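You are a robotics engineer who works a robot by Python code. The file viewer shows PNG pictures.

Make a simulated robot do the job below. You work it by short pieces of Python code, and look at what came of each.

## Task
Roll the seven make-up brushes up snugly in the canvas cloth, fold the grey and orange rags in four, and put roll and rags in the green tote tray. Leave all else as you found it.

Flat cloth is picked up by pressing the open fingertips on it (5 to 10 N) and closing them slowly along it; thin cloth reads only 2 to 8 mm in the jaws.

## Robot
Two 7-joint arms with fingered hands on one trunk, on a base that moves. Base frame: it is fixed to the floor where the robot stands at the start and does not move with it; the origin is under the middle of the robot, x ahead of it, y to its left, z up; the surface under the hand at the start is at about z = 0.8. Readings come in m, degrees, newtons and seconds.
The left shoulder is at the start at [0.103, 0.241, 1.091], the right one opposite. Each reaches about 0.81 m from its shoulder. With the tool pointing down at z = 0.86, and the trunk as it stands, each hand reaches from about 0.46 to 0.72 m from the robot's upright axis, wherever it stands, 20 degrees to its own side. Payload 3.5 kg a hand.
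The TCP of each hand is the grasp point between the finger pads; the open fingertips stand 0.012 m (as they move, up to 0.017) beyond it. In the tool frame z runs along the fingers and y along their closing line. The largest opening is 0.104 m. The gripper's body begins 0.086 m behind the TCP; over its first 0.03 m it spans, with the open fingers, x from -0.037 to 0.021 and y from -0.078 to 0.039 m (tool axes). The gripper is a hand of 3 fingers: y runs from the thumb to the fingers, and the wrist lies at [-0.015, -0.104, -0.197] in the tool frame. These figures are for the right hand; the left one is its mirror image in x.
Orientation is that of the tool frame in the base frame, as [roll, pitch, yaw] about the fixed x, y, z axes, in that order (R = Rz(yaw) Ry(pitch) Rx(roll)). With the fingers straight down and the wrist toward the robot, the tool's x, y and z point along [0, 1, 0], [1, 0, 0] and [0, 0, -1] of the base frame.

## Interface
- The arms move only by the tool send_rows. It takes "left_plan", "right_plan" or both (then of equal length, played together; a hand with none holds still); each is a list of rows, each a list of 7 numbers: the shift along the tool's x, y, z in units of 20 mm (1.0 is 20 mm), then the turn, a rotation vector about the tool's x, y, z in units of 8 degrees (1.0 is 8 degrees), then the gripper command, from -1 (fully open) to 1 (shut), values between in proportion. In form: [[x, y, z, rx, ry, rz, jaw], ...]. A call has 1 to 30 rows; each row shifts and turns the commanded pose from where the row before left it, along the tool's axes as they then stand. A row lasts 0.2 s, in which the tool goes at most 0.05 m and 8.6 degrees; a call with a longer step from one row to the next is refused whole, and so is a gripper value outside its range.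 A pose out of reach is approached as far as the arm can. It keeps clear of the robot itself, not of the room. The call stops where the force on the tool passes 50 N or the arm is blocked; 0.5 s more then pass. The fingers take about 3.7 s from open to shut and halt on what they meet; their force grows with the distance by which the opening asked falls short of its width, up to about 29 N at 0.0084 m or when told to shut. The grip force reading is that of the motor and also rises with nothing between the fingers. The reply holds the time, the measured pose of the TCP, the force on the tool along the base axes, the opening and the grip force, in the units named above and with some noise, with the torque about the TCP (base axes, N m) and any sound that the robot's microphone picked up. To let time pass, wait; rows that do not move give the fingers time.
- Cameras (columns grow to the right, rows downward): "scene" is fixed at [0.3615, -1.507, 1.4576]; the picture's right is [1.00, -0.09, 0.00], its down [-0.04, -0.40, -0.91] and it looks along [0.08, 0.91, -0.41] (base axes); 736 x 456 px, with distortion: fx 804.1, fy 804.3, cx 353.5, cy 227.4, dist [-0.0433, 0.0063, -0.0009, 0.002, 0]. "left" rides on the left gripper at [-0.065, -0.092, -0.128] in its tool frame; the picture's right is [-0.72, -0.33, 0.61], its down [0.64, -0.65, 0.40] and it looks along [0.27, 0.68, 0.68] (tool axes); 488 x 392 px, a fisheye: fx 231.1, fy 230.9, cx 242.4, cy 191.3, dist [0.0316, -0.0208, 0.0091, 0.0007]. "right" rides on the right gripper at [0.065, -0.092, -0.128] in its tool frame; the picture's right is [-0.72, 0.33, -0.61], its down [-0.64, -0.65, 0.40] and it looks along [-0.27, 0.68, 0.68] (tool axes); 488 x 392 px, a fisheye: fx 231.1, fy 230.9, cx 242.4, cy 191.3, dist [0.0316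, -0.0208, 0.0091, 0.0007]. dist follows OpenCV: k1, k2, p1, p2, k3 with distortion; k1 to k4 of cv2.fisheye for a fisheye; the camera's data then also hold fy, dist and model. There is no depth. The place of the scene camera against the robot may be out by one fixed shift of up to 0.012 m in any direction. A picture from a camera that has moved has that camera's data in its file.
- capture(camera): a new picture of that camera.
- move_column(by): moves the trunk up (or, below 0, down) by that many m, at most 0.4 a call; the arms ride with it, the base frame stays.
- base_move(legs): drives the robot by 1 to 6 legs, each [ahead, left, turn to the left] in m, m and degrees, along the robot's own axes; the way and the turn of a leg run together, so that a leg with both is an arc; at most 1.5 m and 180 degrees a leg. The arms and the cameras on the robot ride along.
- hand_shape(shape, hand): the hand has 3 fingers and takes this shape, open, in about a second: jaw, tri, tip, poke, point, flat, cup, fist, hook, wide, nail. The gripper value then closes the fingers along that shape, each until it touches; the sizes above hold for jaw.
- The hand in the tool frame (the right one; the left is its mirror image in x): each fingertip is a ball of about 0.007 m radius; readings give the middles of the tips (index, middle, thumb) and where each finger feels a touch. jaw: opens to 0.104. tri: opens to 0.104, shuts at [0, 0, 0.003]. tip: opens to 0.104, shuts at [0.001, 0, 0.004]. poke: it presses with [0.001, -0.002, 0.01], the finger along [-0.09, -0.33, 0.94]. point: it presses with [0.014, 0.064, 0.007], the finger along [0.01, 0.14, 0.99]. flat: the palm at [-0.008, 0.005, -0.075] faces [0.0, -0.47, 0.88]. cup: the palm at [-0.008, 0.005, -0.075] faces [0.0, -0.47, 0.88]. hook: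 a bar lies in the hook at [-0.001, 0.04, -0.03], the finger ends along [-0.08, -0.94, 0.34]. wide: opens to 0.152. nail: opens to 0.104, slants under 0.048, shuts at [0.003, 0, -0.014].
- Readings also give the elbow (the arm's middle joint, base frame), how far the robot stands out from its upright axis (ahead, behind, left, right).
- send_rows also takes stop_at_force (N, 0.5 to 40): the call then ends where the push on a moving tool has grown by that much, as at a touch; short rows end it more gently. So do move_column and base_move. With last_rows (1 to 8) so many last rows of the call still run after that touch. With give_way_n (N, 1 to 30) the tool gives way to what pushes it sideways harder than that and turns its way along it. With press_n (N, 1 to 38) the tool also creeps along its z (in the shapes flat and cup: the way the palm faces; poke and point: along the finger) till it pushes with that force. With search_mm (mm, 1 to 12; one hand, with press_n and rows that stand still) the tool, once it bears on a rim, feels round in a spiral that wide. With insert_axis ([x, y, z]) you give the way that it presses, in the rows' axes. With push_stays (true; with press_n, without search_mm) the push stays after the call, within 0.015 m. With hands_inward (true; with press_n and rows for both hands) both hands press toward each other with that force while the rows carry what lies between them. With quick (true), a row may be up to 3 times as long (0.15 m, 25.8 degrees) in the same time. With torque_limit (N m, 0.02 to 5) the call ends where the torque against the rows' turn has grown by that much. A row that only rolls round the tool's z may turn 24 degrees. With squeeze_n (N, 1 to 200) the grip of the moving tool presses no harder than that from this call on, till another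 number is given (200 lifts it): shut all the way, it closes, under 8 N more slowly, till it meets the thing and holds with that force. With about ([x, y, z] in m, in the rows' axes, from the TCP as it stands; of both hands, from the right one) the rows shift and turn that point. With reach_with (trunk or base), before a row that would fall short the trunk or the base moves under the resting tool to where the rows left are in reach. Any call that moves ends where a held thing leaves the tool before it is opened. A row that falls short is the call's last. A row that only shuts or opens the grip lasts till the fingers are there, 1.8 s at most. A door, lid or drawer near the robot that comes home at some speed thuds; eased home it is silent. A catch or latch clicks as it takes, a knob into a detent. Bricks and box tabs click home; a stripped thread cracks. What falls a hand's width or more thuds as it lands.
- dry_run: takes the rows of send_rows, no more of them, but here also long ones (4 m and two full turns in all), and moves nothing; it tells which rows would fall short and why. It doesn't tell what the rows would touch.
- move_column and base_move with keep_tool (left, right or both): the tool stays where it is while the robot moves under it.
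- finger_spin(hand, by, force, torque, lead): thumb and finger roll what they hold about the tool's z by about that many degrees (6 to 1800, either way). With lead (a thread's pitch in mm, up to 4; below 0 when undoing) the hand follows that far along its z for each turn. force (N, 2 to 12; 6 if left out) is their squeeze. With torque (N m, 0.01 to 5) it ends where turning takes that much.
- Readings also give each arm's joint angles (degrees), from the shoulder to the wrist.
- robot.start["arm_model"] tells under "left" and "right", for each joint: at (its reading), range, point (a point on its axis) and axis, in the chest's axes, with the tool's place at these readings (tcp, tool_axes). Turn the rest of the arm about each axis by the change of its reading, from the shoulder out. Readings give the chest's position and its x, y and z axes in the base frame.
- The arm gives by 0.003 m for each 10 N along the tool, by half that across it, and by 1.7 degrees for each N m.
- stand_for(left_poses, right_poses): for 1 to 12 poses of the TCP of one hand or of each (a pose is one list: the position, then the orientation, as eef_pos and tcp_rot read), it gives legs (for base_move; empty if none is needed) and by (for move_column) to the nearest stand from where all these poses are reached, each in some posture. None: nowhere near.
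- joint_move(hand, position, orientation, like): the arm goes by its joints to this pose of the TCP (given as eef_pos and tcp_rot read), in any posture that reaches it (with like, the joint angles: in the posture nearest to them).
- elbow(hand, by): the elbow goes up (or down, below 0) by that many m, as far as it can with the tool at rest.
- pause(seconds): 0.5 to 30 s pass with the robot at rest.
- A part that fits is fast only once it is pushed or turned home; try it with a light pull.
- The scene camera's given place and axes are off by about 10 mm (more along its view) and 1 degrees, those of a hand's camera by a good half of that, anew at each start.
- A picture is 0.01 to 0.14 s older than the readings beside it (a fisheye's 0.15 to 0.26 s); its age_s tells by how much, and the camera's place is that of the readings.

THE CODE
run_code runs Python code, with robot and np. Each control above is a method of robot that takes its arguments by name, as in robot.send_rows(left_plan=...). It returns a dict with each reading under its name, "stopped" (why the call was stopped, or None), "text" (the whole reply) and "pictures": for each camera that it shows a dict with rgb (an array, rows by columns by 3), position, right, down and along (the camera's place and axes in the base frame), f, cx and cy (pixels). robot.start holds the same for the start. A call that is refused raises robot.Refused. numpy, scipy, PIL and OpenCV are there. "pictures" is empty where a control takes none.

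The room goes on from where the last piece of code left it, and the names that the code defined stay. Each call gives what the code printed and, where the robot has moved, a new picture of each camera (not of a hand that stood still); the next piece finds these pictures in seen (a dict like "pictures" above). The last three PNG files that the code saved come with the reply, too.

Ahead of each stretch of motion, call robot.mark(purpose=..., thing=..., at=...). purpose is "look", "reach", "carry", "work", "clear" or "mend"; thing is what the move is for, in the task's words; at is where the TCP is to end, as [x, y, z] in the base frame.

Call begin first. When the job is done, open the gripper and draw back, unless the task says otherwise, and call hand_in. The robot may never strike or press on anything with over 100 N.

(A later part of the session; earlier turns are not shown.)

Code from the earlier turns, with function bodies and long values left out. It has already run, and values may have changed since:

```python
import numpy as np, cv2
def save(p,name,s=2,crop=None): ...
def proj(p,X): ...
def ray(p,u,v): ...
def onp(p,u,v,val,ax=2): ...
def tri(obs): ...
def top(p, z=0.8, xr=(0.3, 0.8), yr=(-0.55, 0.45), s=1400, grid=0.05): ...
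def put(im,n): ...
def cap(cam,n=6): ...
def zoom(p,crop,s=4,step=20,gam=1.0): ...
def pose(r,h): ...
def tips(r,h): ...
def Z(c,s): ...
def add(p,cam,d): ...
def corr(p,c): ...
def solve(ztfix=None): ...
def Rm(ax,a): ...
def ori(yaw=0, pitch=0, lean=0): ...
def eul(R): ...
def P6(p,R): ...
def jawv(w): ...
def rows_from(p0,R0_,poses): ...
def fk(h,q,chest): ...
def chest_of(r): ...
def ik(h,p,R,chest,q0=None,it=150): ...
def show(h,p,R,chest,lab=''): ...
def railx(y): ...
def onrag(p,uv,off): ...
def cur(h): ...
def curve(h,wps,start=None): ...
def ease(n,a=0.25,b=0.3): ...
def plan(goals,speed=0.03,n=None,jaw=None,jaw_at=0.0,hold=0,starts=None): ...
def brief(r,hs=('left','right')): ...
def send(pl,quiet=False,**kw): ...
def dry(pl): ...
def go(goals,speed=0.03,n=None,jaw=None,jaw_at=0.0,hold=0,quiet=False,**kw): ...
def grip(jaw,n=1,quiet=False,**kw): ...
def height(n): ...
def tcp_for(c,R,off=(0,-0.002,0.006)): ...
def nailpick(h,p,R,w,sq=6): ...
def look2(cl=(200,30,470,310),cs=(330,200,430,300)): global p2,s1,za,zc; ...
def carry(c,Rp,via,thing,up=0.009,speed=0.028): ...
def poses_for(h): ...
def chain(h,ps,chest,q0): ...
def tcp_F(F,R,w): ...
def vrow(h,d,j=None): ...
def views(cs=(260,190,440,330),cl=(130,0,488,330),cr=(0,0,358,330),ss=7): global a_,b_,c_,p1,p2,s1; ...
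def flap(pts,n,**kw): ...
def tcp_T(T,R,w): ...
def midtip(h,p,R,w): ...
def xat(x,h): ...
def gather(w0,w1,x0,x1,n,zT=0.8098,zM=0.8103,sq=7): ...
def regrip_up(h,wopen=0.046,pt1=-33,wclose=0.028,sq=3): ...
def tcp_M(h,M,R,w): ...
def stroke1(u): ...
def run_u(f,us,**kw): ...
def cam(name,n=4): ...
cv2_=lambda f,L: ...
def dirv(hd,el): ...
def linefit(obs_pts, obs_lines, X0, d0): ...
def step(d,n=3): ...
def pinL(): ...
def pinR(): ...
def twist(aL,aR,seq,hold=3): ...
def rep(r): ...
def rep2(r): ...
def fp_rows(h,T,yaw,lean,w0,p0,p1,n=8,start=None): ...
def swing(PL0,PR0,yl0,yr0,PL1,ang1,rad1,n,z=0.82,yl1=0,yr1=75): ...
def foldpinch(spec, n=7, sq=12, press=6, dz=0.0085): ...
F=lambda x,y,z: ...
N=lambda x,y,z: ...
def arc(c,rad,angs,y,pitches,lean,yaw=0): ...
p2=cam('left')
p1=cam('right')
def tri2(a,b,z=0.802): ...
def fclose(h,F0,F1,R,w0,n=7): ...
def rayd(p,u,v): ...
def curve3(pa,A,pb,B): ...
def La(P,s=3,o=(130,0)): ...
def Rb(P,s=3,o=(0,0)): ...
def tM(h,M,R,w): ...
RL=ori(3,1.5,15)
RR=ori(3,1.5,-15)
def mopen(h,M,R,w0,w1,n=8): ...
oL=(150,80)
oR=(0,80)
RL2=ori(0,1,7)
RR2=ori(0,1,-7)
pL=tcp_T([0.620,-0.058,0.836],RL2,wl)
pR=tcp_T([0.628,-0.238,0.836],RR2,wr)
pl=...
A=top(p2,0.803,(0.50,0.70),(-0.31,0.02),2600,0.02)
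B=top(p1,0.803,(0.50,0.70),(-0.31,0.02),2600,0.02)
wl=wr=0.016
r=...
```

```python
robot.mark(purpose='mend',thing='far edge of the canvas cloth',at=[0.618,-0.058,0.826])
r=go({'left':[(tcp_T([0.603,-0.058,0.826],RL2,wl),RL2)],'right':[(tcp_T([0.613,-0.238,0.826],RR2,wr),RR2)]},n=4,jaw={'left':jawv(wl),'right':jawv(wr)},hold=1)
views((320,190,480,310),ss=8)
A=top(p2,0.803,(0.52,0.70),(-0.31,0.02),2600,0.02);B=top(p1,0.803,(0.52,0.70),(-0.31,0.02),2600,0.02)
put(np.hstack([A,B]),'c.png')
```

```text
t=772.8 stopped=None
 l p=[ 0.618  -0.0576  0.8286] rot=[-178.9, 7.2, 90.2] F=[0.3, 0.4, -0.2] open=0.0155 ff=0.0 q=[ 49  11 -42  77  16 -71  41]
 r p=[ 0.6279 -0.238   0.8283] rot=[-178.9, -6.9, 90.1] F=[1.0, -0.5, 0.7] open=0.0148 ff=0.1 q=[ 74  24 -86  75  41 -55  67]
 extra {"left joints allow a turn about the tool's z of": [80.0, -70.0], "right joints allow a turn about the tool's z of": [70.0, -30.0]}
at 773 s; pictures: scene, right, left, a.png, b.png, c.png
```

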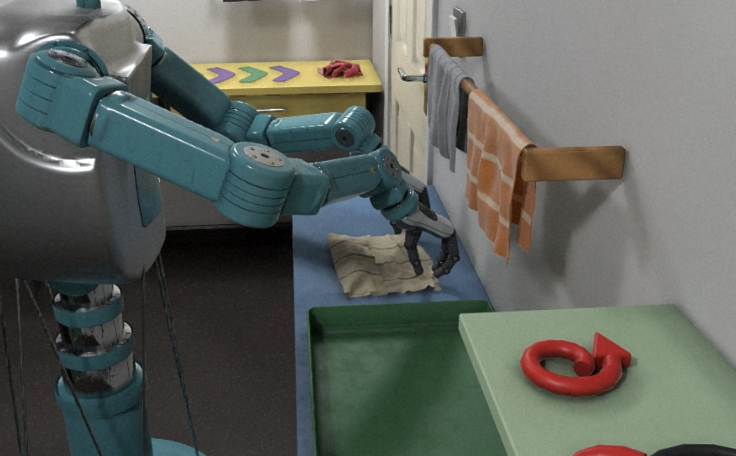

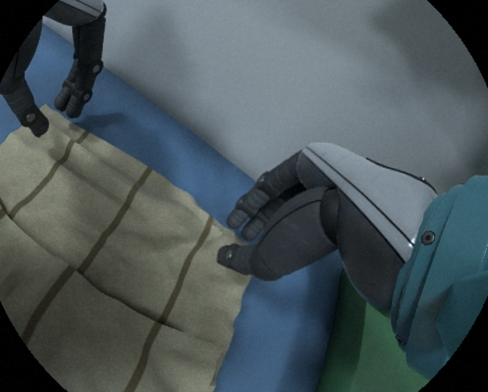

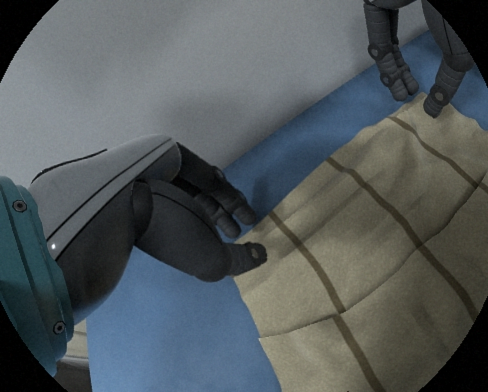

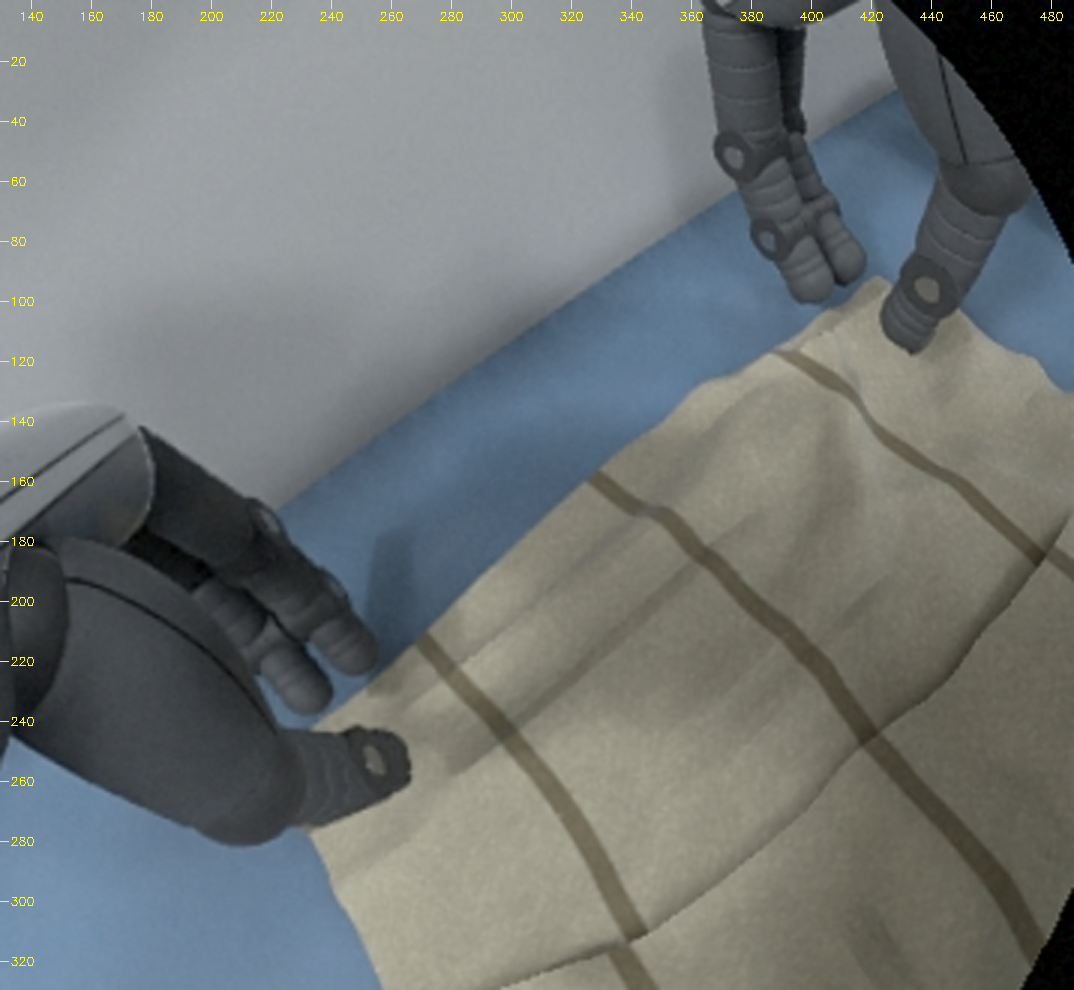

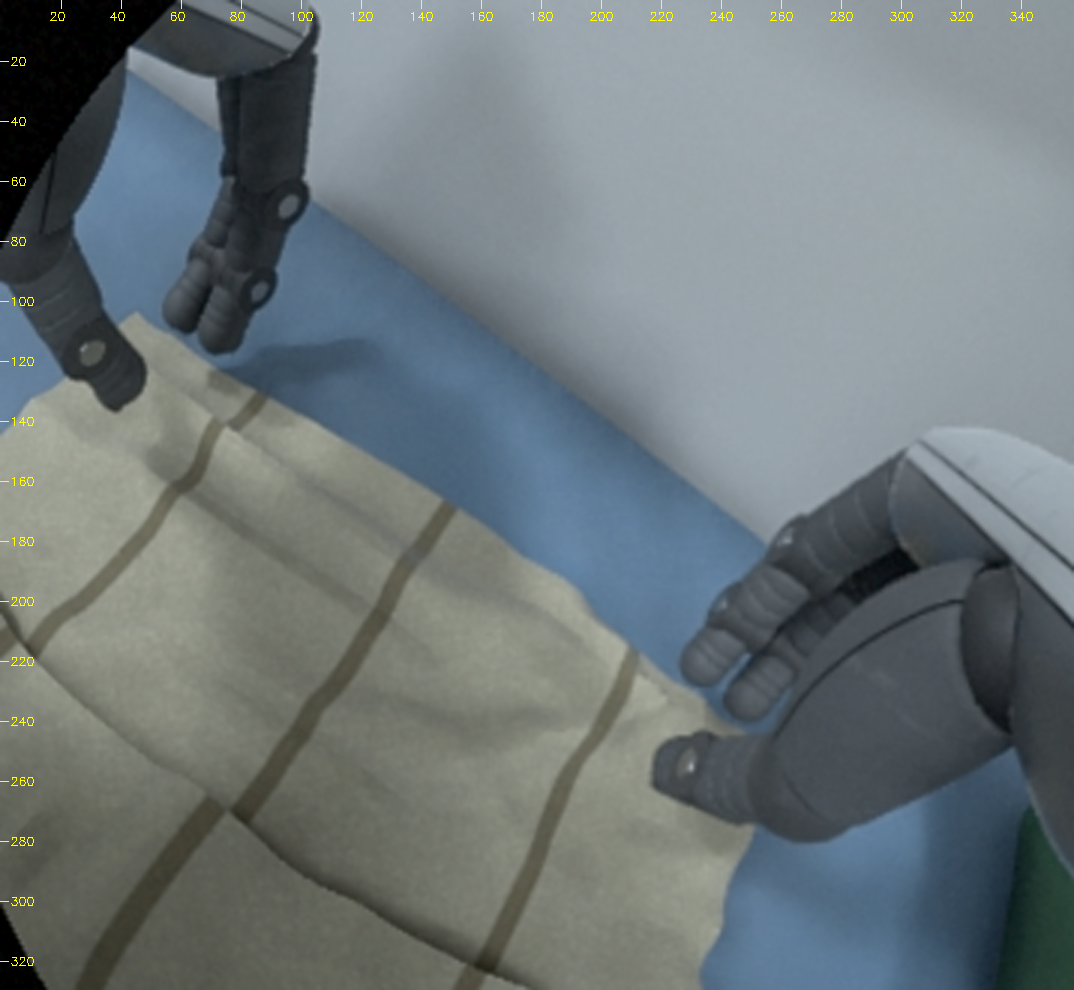

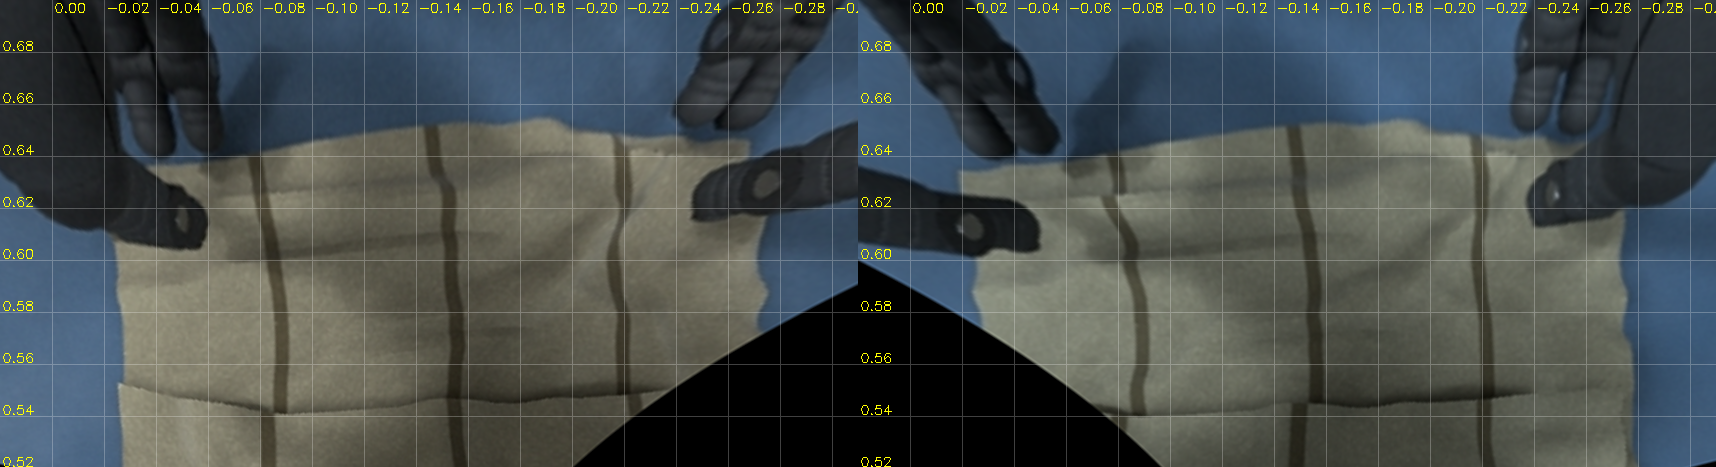

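```python
r=foldpinch({'left':(0,7,wl),'right':(0,-7,wr)},n=5,sq=13,press=6)
for h in ('left','right'): print(tips(r,h).round(4).tolist())
if not r['stopped']:
    robot.mark(purpose='work',thing='canvas cloth: wrap the tail over the bundle',at=[0.605,-0.058,0.835])
    r=send({'left_plan':[vrow('left',[-0.001,0.0005,0.006],1.0)]*4,'right_plan':[vrow('right',[-0.001,-0.0005,0.006],1.0)]*4})
for h in ('left','right'): print(tips(r,h).round(4).tolist())
views((320,190,480,310),ss=8)
```

```text
left [[0.6337, -0.0646, 0.8096], [0.6326, -0.0478, 0.8084], [0.6028, -0.0582, 0.8099]] [0.2, 1.3, 5.8]
right [[0.6441, -0.2313, 0.8092], [0.6431, -0.2484, 0.8082], [0.6129, -0.2367, 0.8102]] [1.7, -1.0, 5.8]
t=776.7 stopped=stopped in row 6 (right hand): the held thing left the tool; the commanded pose is now the measured one
 l p=[ 0.6119 -0.0578  0.8117] rot=[-175.5, 6.7, 90.2] F=[-0.1, 0.2, 0.4] open=0.0074 ff=13.0 q=[ 49  10 -42  73  18 -71  40]
 r p=[ 0.6209 -0.2369  0.8128] rot=[-175.4, -7.1, 89.4] F=[1.4, -0.1, 5.2] open=0.0000 ff=0.0 q=[ 73  22 -85  72  44 -55  64]
 extra {"left joints allow a turn about the tool's z of": [70.0, -70.0], "right joints allow a turn about the tool's z of": [70.0, -30.0], 'stopped in row 6 (right hand)': 'the held thing left the tool; the commanded pose is now the measured one'}
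[[0.6196, -0.0638, 0.8095], [0.6184, -0.0472, 0.8087], [0.6064, -0.058, 0.8112]]
[[0.6279, -0.2304, 0.8078], [0.6253, -0.2478, 0.8075], [0.6146, -0.2365, 0.8106]]
[[0.6196, -0.0638, 0.8095], [0.6184, -0.0472, 0.8087], [0.6064, -0.058, 0.8112]]
[[0.6279, -0.2304, 0.8078], [0.6253, -0.2478, 0.8075], [0.6146, -0.2365, 0.8106]]
at 777 s; pictures: scene, right, left, a.png, b.png, c.png
```

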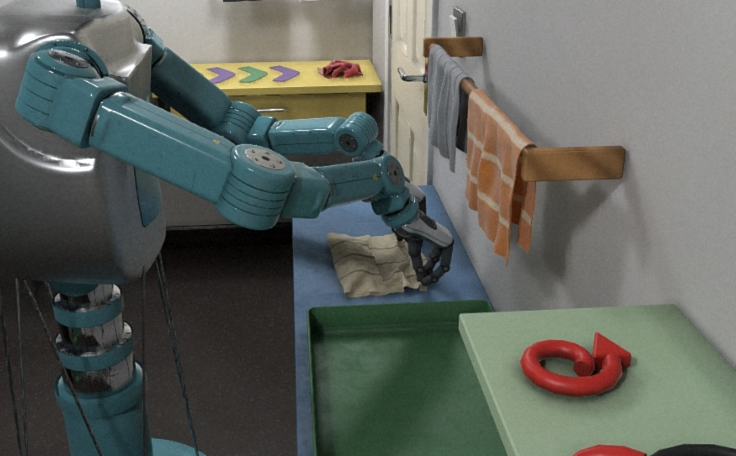

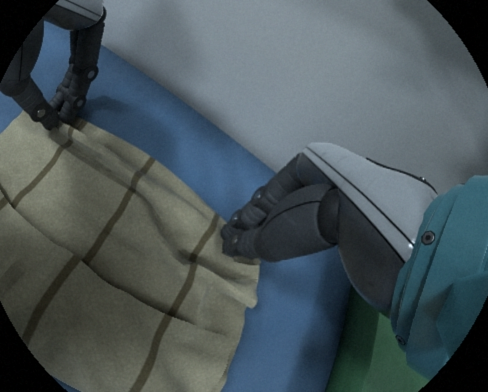

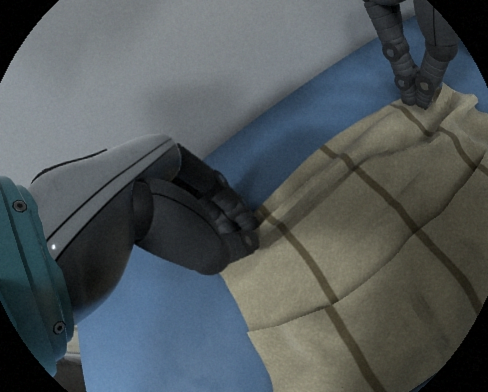

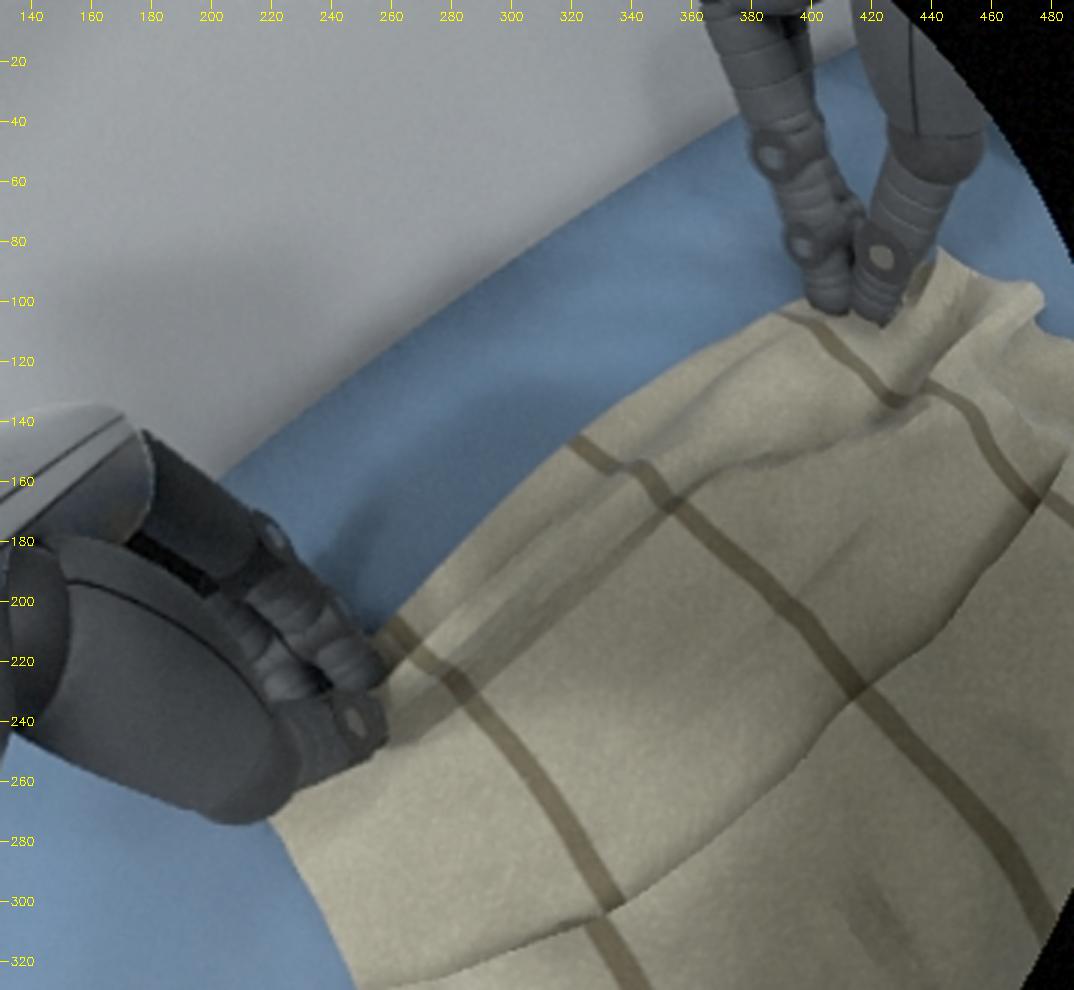

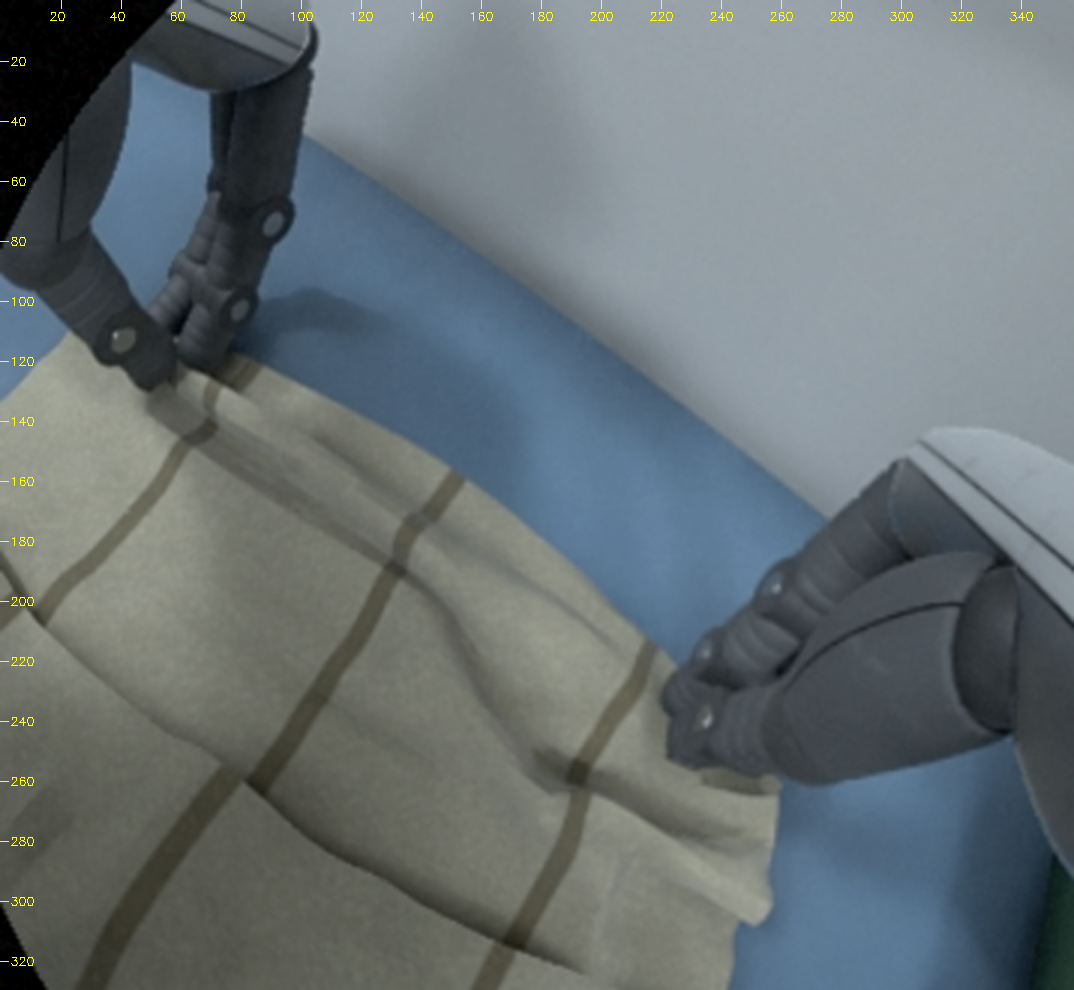

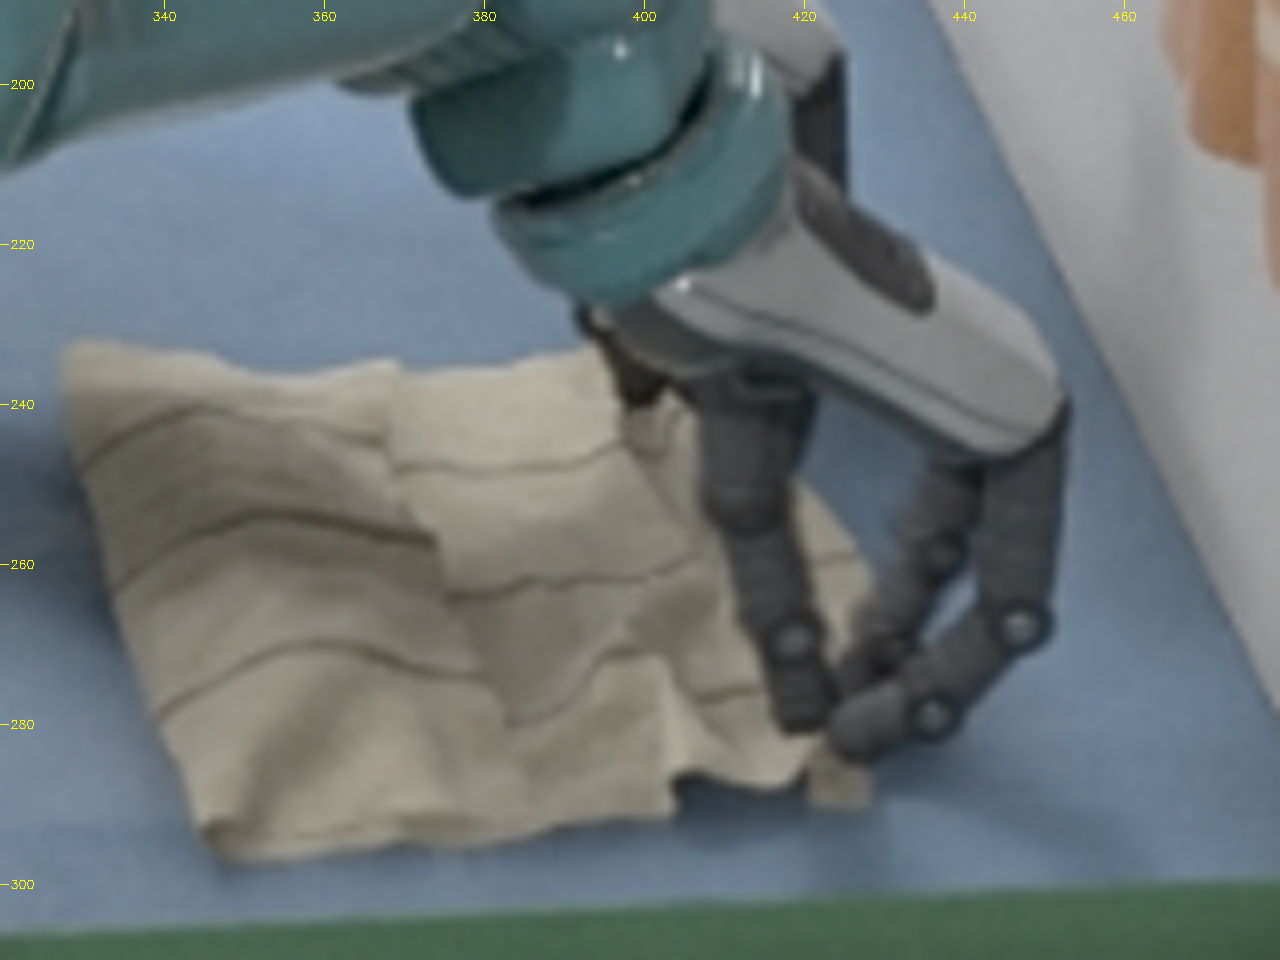

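```python
robot.mark(purpose='mend',thing='far right corner of the canvas cloth',at=[0.632,-0.238,0.812])
r=send({'right_plan':[vrow('right',[0.0045,0,0])]*5},press_n=4,quiet=True)
print(tips(r,'right').round(4).tolist())
wr=0.022;RR3=ori(0,-1.5,-3)
p=cur('right')[0]
r=go({'right':[(p+[-0.002,0,0.012],ori(0,2,-5)),(tcp_T([0.612,-0.238,0.823],RR3,wr),RR3)]},n=5,jaw={'right':jawv(wr)},jaw_at=0.3,hold=1)
print(tips(r,'right').round(4).tolist())
views((320,190,480,310),ss=8)
A=top(p2,0.803,(0.52,0.70),(-0.31,0.02),2600,0.02);B=top(p1,0.803,(0.52,0.70),(-0.31,0.02),2600,0.02)
put(np.hstack([A,B]),'a.png')
```

```text
[[0.644, -0.2337, 0.8073], [0.6429, -0.2478, 0.8075], [0.6377, -0.24, 0.8083]]
t=780.2 stopped=None
 r p=[ 0.6306 -0.2386  0.8249] rot=[178.3, -3.2, 90.2] F=[1.0, -0.3, 0.9] open=0.0211 ff=0.1 q=[ 73  23 -86  76  35 -57  69]
 extra {"right joints allow a turn about the tool's z of": [70.0, -40.0]}
[[0.6481, -0.2331, 0.8218], [0.6483, -0.249, 0.8209], [0.6109, -0.2389, 0.821]]
at 781 s; pictures: scene, right, b.png, c.png, a.png
```

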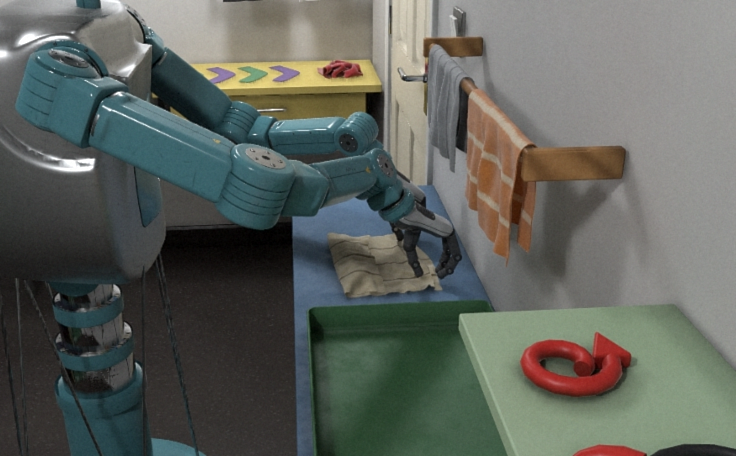

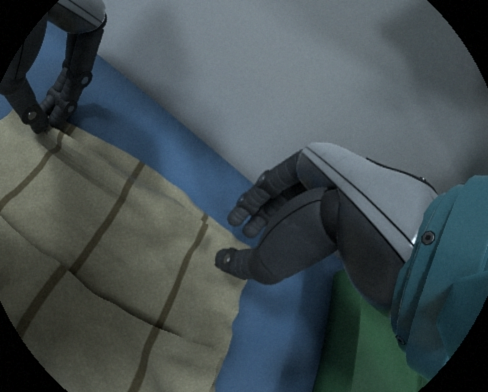

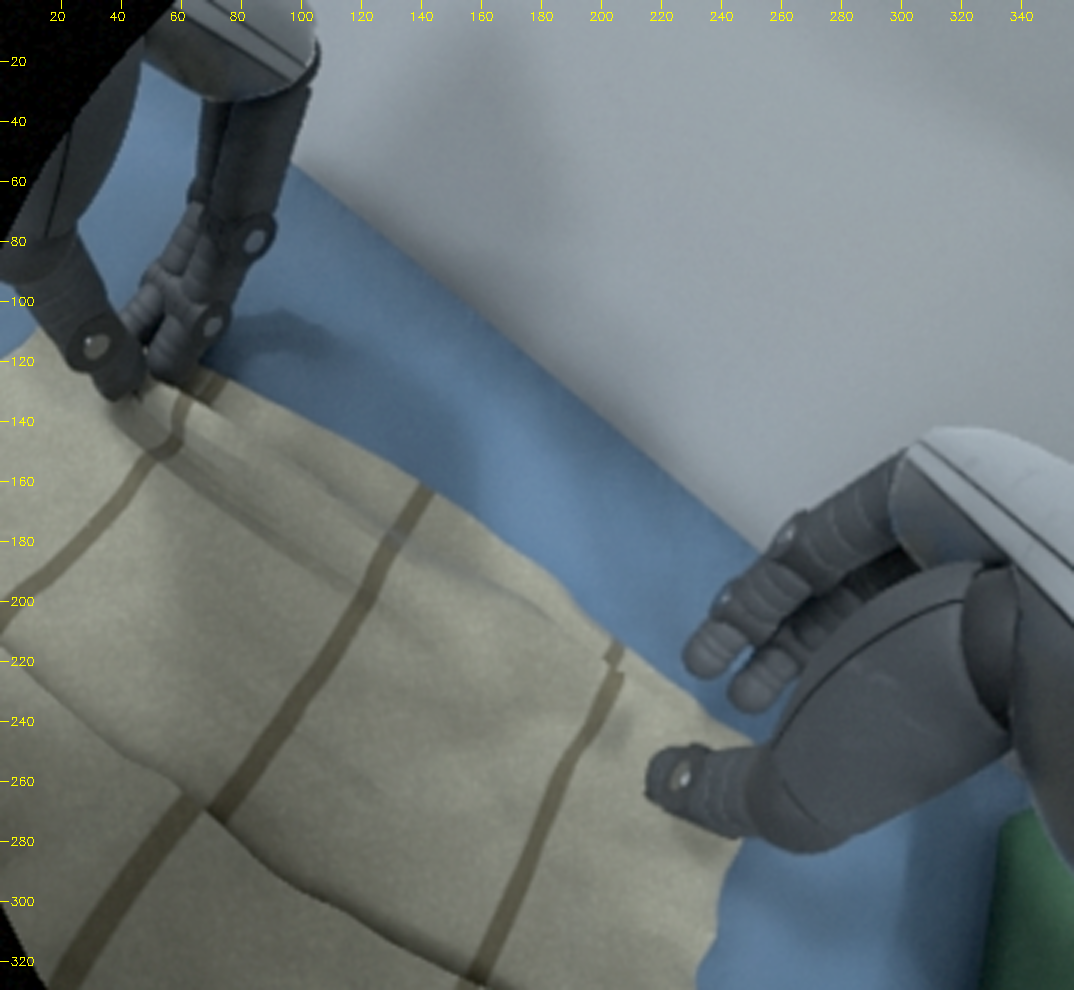

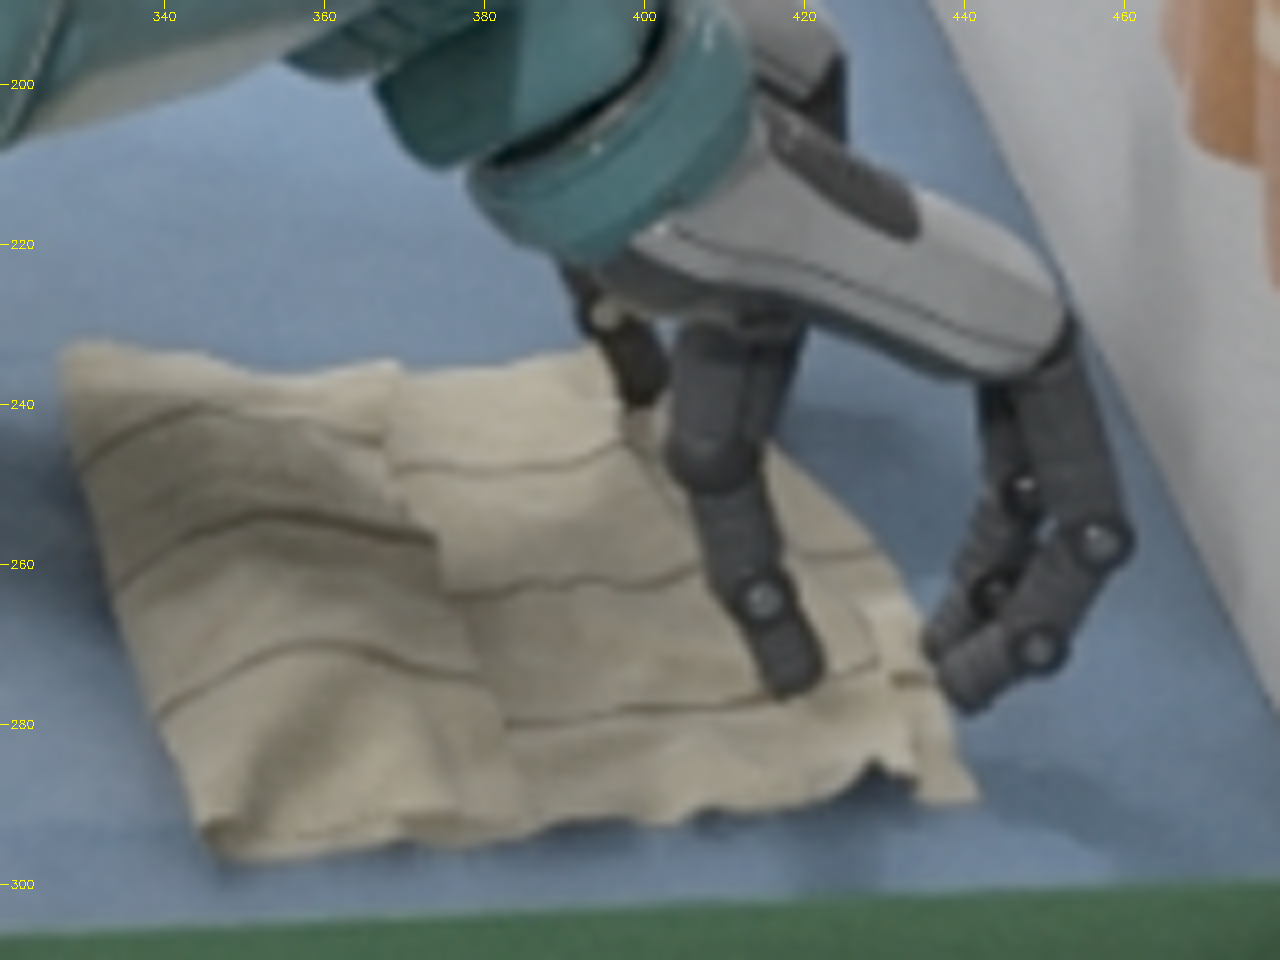

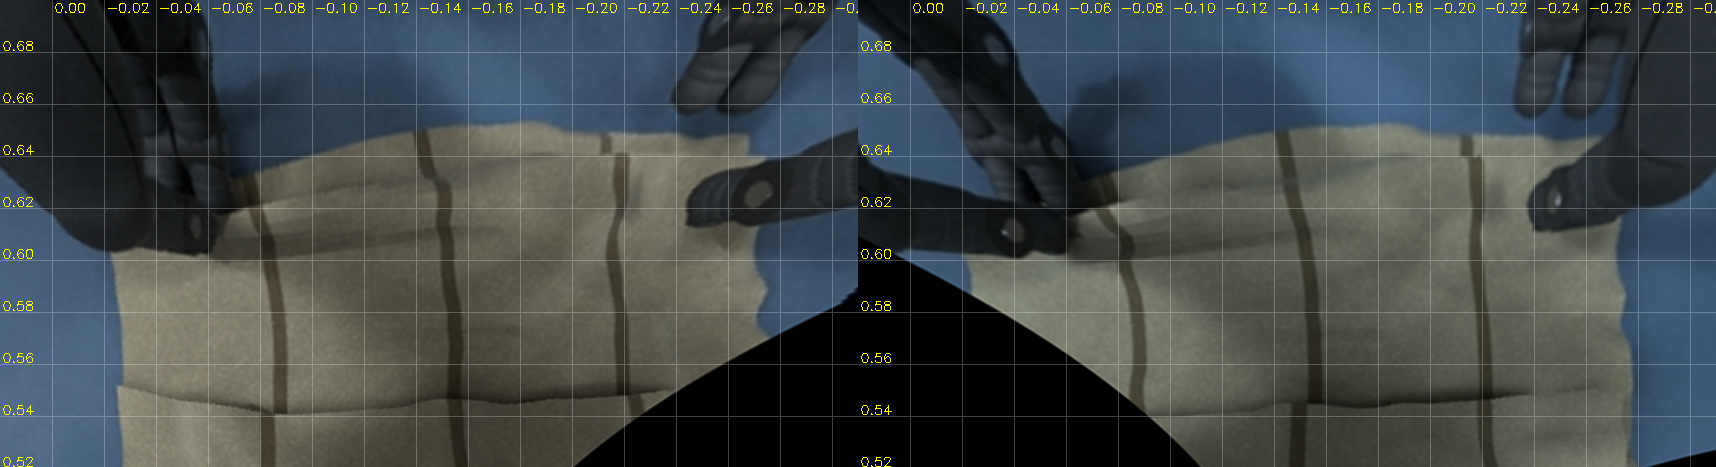

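```python
r=go({'right':[(tcp_T([0.609,-0.238,0.8105],RR3,wr),RR3)]},n=3,quiet=True)
r=grip({'right':jawv(wr)},n=3,press_n=7);print(tips(r,'right').round(4).tolist())
r=send({'right_plan':fp_rows('right',tips(r,'right')[2],0,-3,wr,-1.5,2,7)},press_n=7,squeeze_n=13)
print(tips(r,'right').round(4).tolist())
if not r['stopped']:
    robot.mark(purpose='work',thing='canvas cloth: wrap the tail over the bundle',at=[0.605,-0.058,0.835])
    r=send({'left_plan':[vrow('left',[-0.001,0.0005,0.006],1.0)]*4,'right_plan':[vrow('right',[-0.0005,-0.0005,0.006],1.0)]*4})
for h in ('left','right'): print(tips(r,h).round(4).tolist())
views((320,190,480,310),ss=8)
```

```text
t=785.2 stopped=None
 r p=[ 0.6272 -0.2375  0.8126] rot=[178.4, -2.8, 90.3] F=[-0.4, -0.8, 8.2] open=0.0215 ff=0.1 q=[ 72  22 -86  75  33 -57  69]
 extra {'left_mean force': [0.12, 0.19, 0.22], 'right_mean force': [0.34, -0.6, 4.72], "right joints allow a turn about the tool's z of": [70.0, -30.0]}
[[0.6447, -0.2319, 0.8095], [0.645, -0.2479, 0.8087], [0.6081, -0.2388, 0.8092]]
t=787.4 stopped=None
 r p=[ 0.6168 -0.2383  0.8108] rot=[-178.2, -3.1, 89.8] F=[2.1, 0.3, 5.8] open=0.0056 ff=13.3 q=[ 72  22 -86  75  37 -58  67]
 extra {'left_mean force': [0.15, 0.08, 0.41], 'right_mean force': [2.39, -0.11, 7.06], "right joints allow a turn about the tool's z of": [70.0, -40.0]}
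[[0.6227, -0.232, 0.8088], [0.6229, -0.2493, 0.8072], [0.6143, -0.2381, 0.8115]]
t=788.7 stopped=None
 l p=[ 0.6075 -0.0562  0.8351] rot=[-175.4, 6.7, 90.3] F=[0.1, -0.1, -0.5] open=0.0044 ff=12.5 q=[ 50  10 -41  78  19 -75  40]
 r p=[ 0.6129 -0.2412  0.831 ] rot=[-177.9, -2.9, 89.7] F=[1.0, 0.1, 0.9] open=0.0052 ff=13.4 q=[ 74  24 -85  79  39 -62  67]
 extra {"left joints allow a turn about the tool's z of": [80.0, -70.0], "right joints allow a turn about the tool's z of": [70.0, -80.0]}
[[0.6155, -0.0631, 0.8322], [0.6133, -0.0452, 0.8311], [0.6037, -0.0565, 0.8341]]
[[0.6188, -0.2349, 0.8289], [0.6189, -0.2523, 0.8274], [0.6104, -0.241, 0.8317]]
at 789 s; pictures: scene, right, left, a.png, b.png, c.png
```

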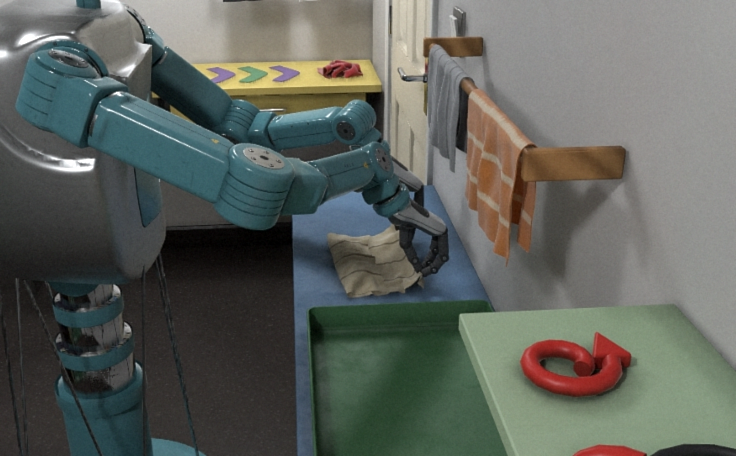

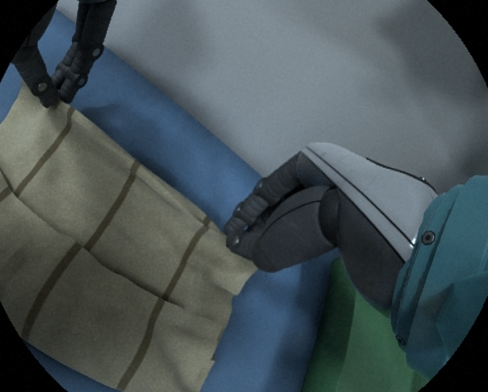

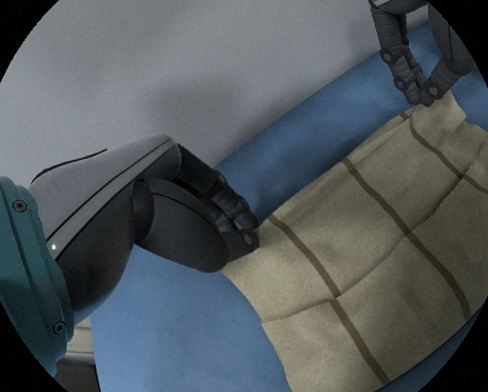

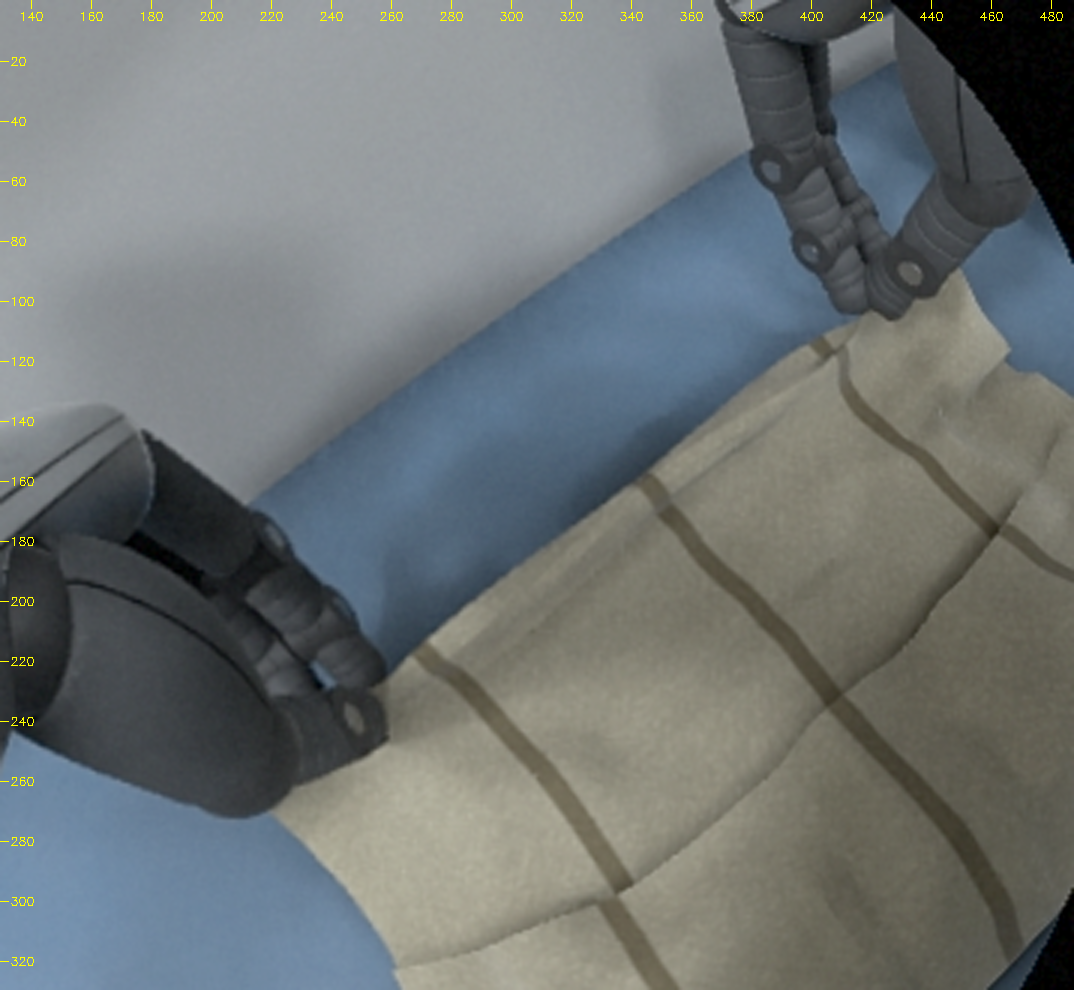

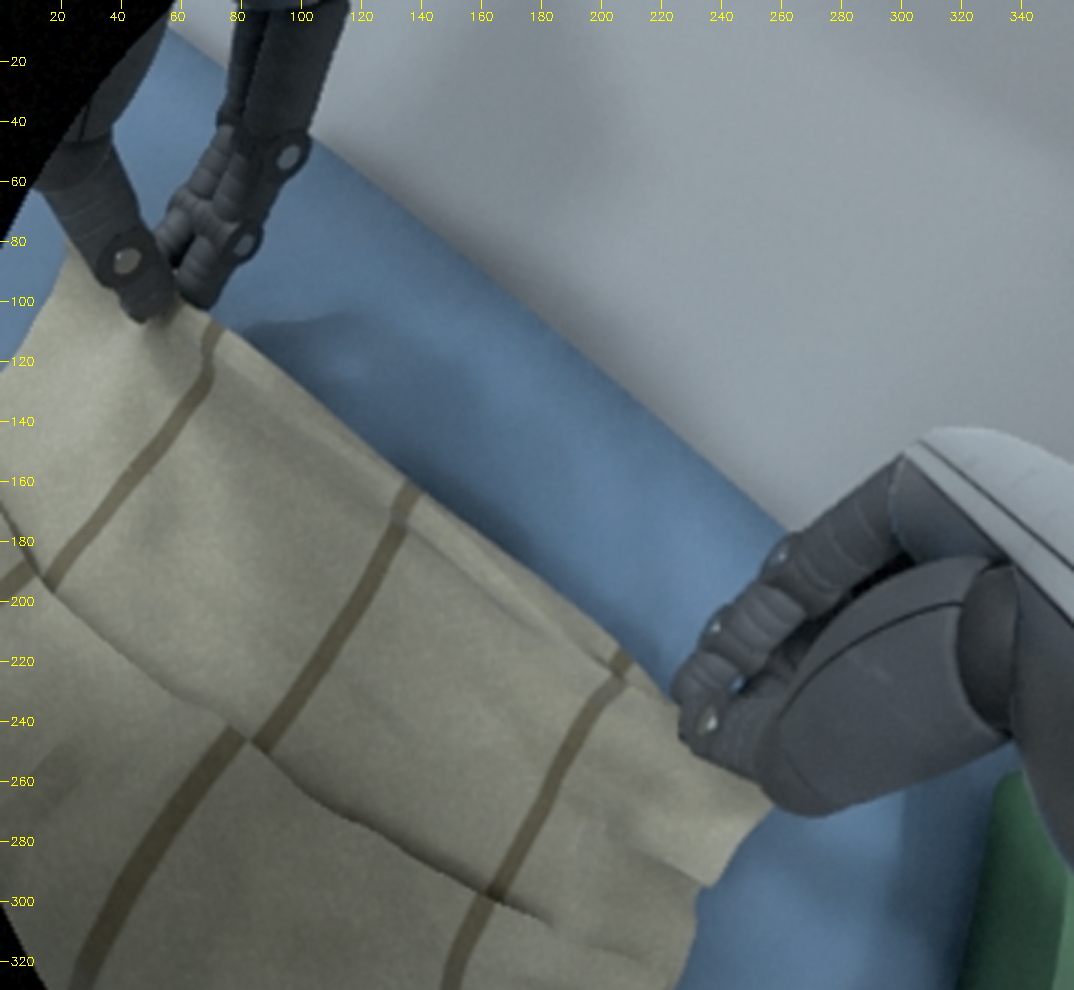

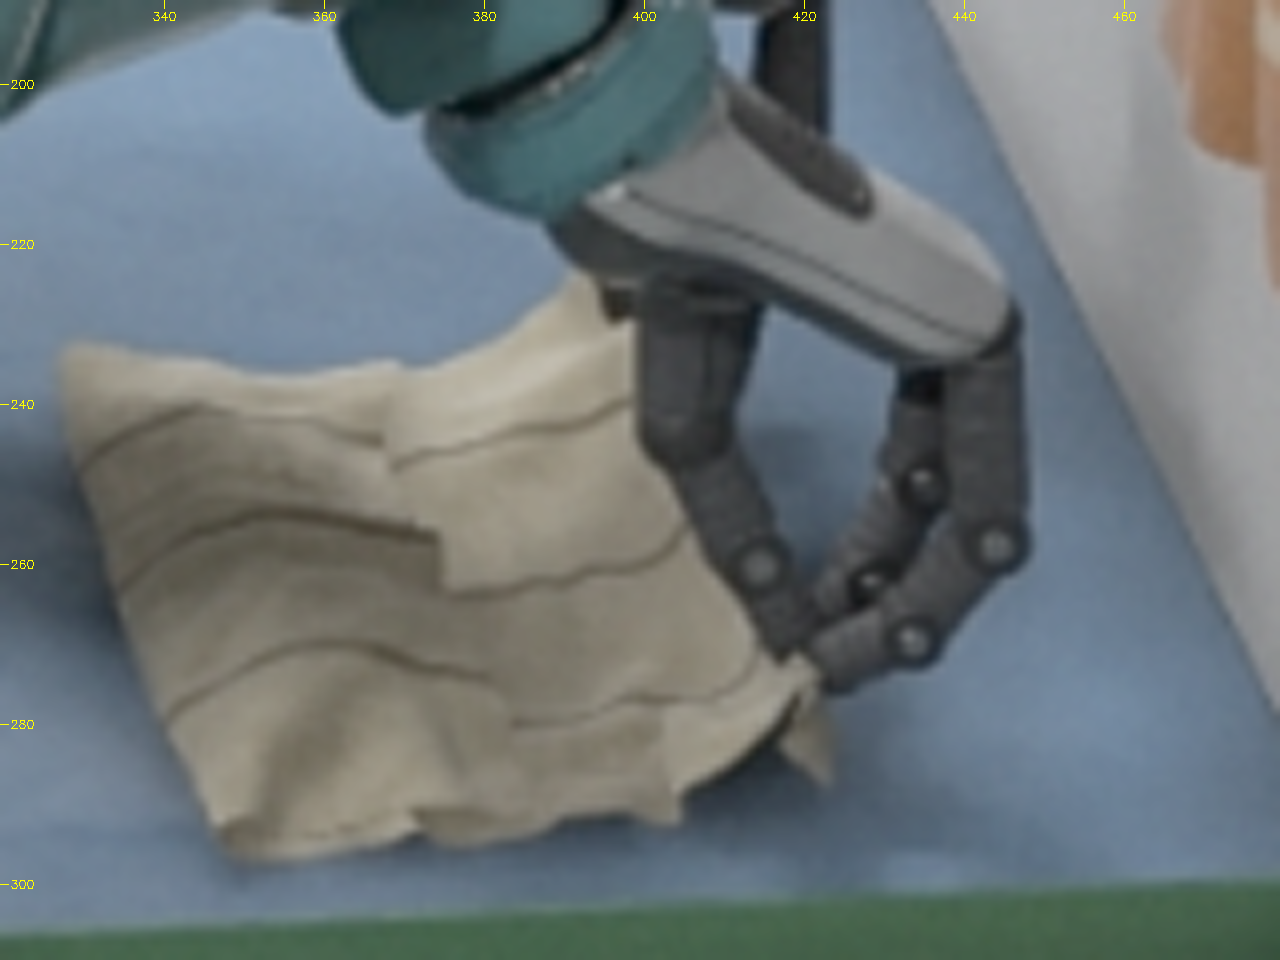

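```python
gl=[([0.59,-0.053,0.866],ori(0,4,6)),([0.56,-0.052,0.889],ori(0,4,6)),([0.527,-0.052,0.901],ori(0,4,6))]
gr=[([0.598,-0.242,0.865],ori(0,3,-4)),([0.568,-0.243,0.888],ori(0,4,-5)),([0.535,-0.243,0.900],ori(0,4,-6))]
r=go({'left':gl,'right':gr},n=11,hold=2)
views((290,180,450,310),ss=8,cl=(150,60,488,372),cr=(0,60,338,372))
```

```text
t=791.5 stopped=None
 l p=[ 0.5279 -0.0517  0.9008] rot=[-176.0, 6.0, 90.2] F=[0.2, -0.7, -0.1] open=0.0041 ff=12.8 q=[ 44  16 -40 107  18 -95  46]
 r p=[ 0.5352 -0.2426  0.9001] rot=[-176.0, -6.0, 89.5] F=[0.8, 0.7, 0.0] open=0.0052 ff=13.2 q=[ 76  35 -81 106  42 -76  76]
 extra {'left_mean force': [0.19, -0.63, -0.09], 'right_mean force': [0.7, 0.74, 0.3], "left joints allow a turn about the tool's z of": [150.0, -130.0], "right joints allow a turn about the tool's z of": [130.0, -140.0]}
at 792 s; pictures: scene, right, left, a.png, b.png, c.png
```

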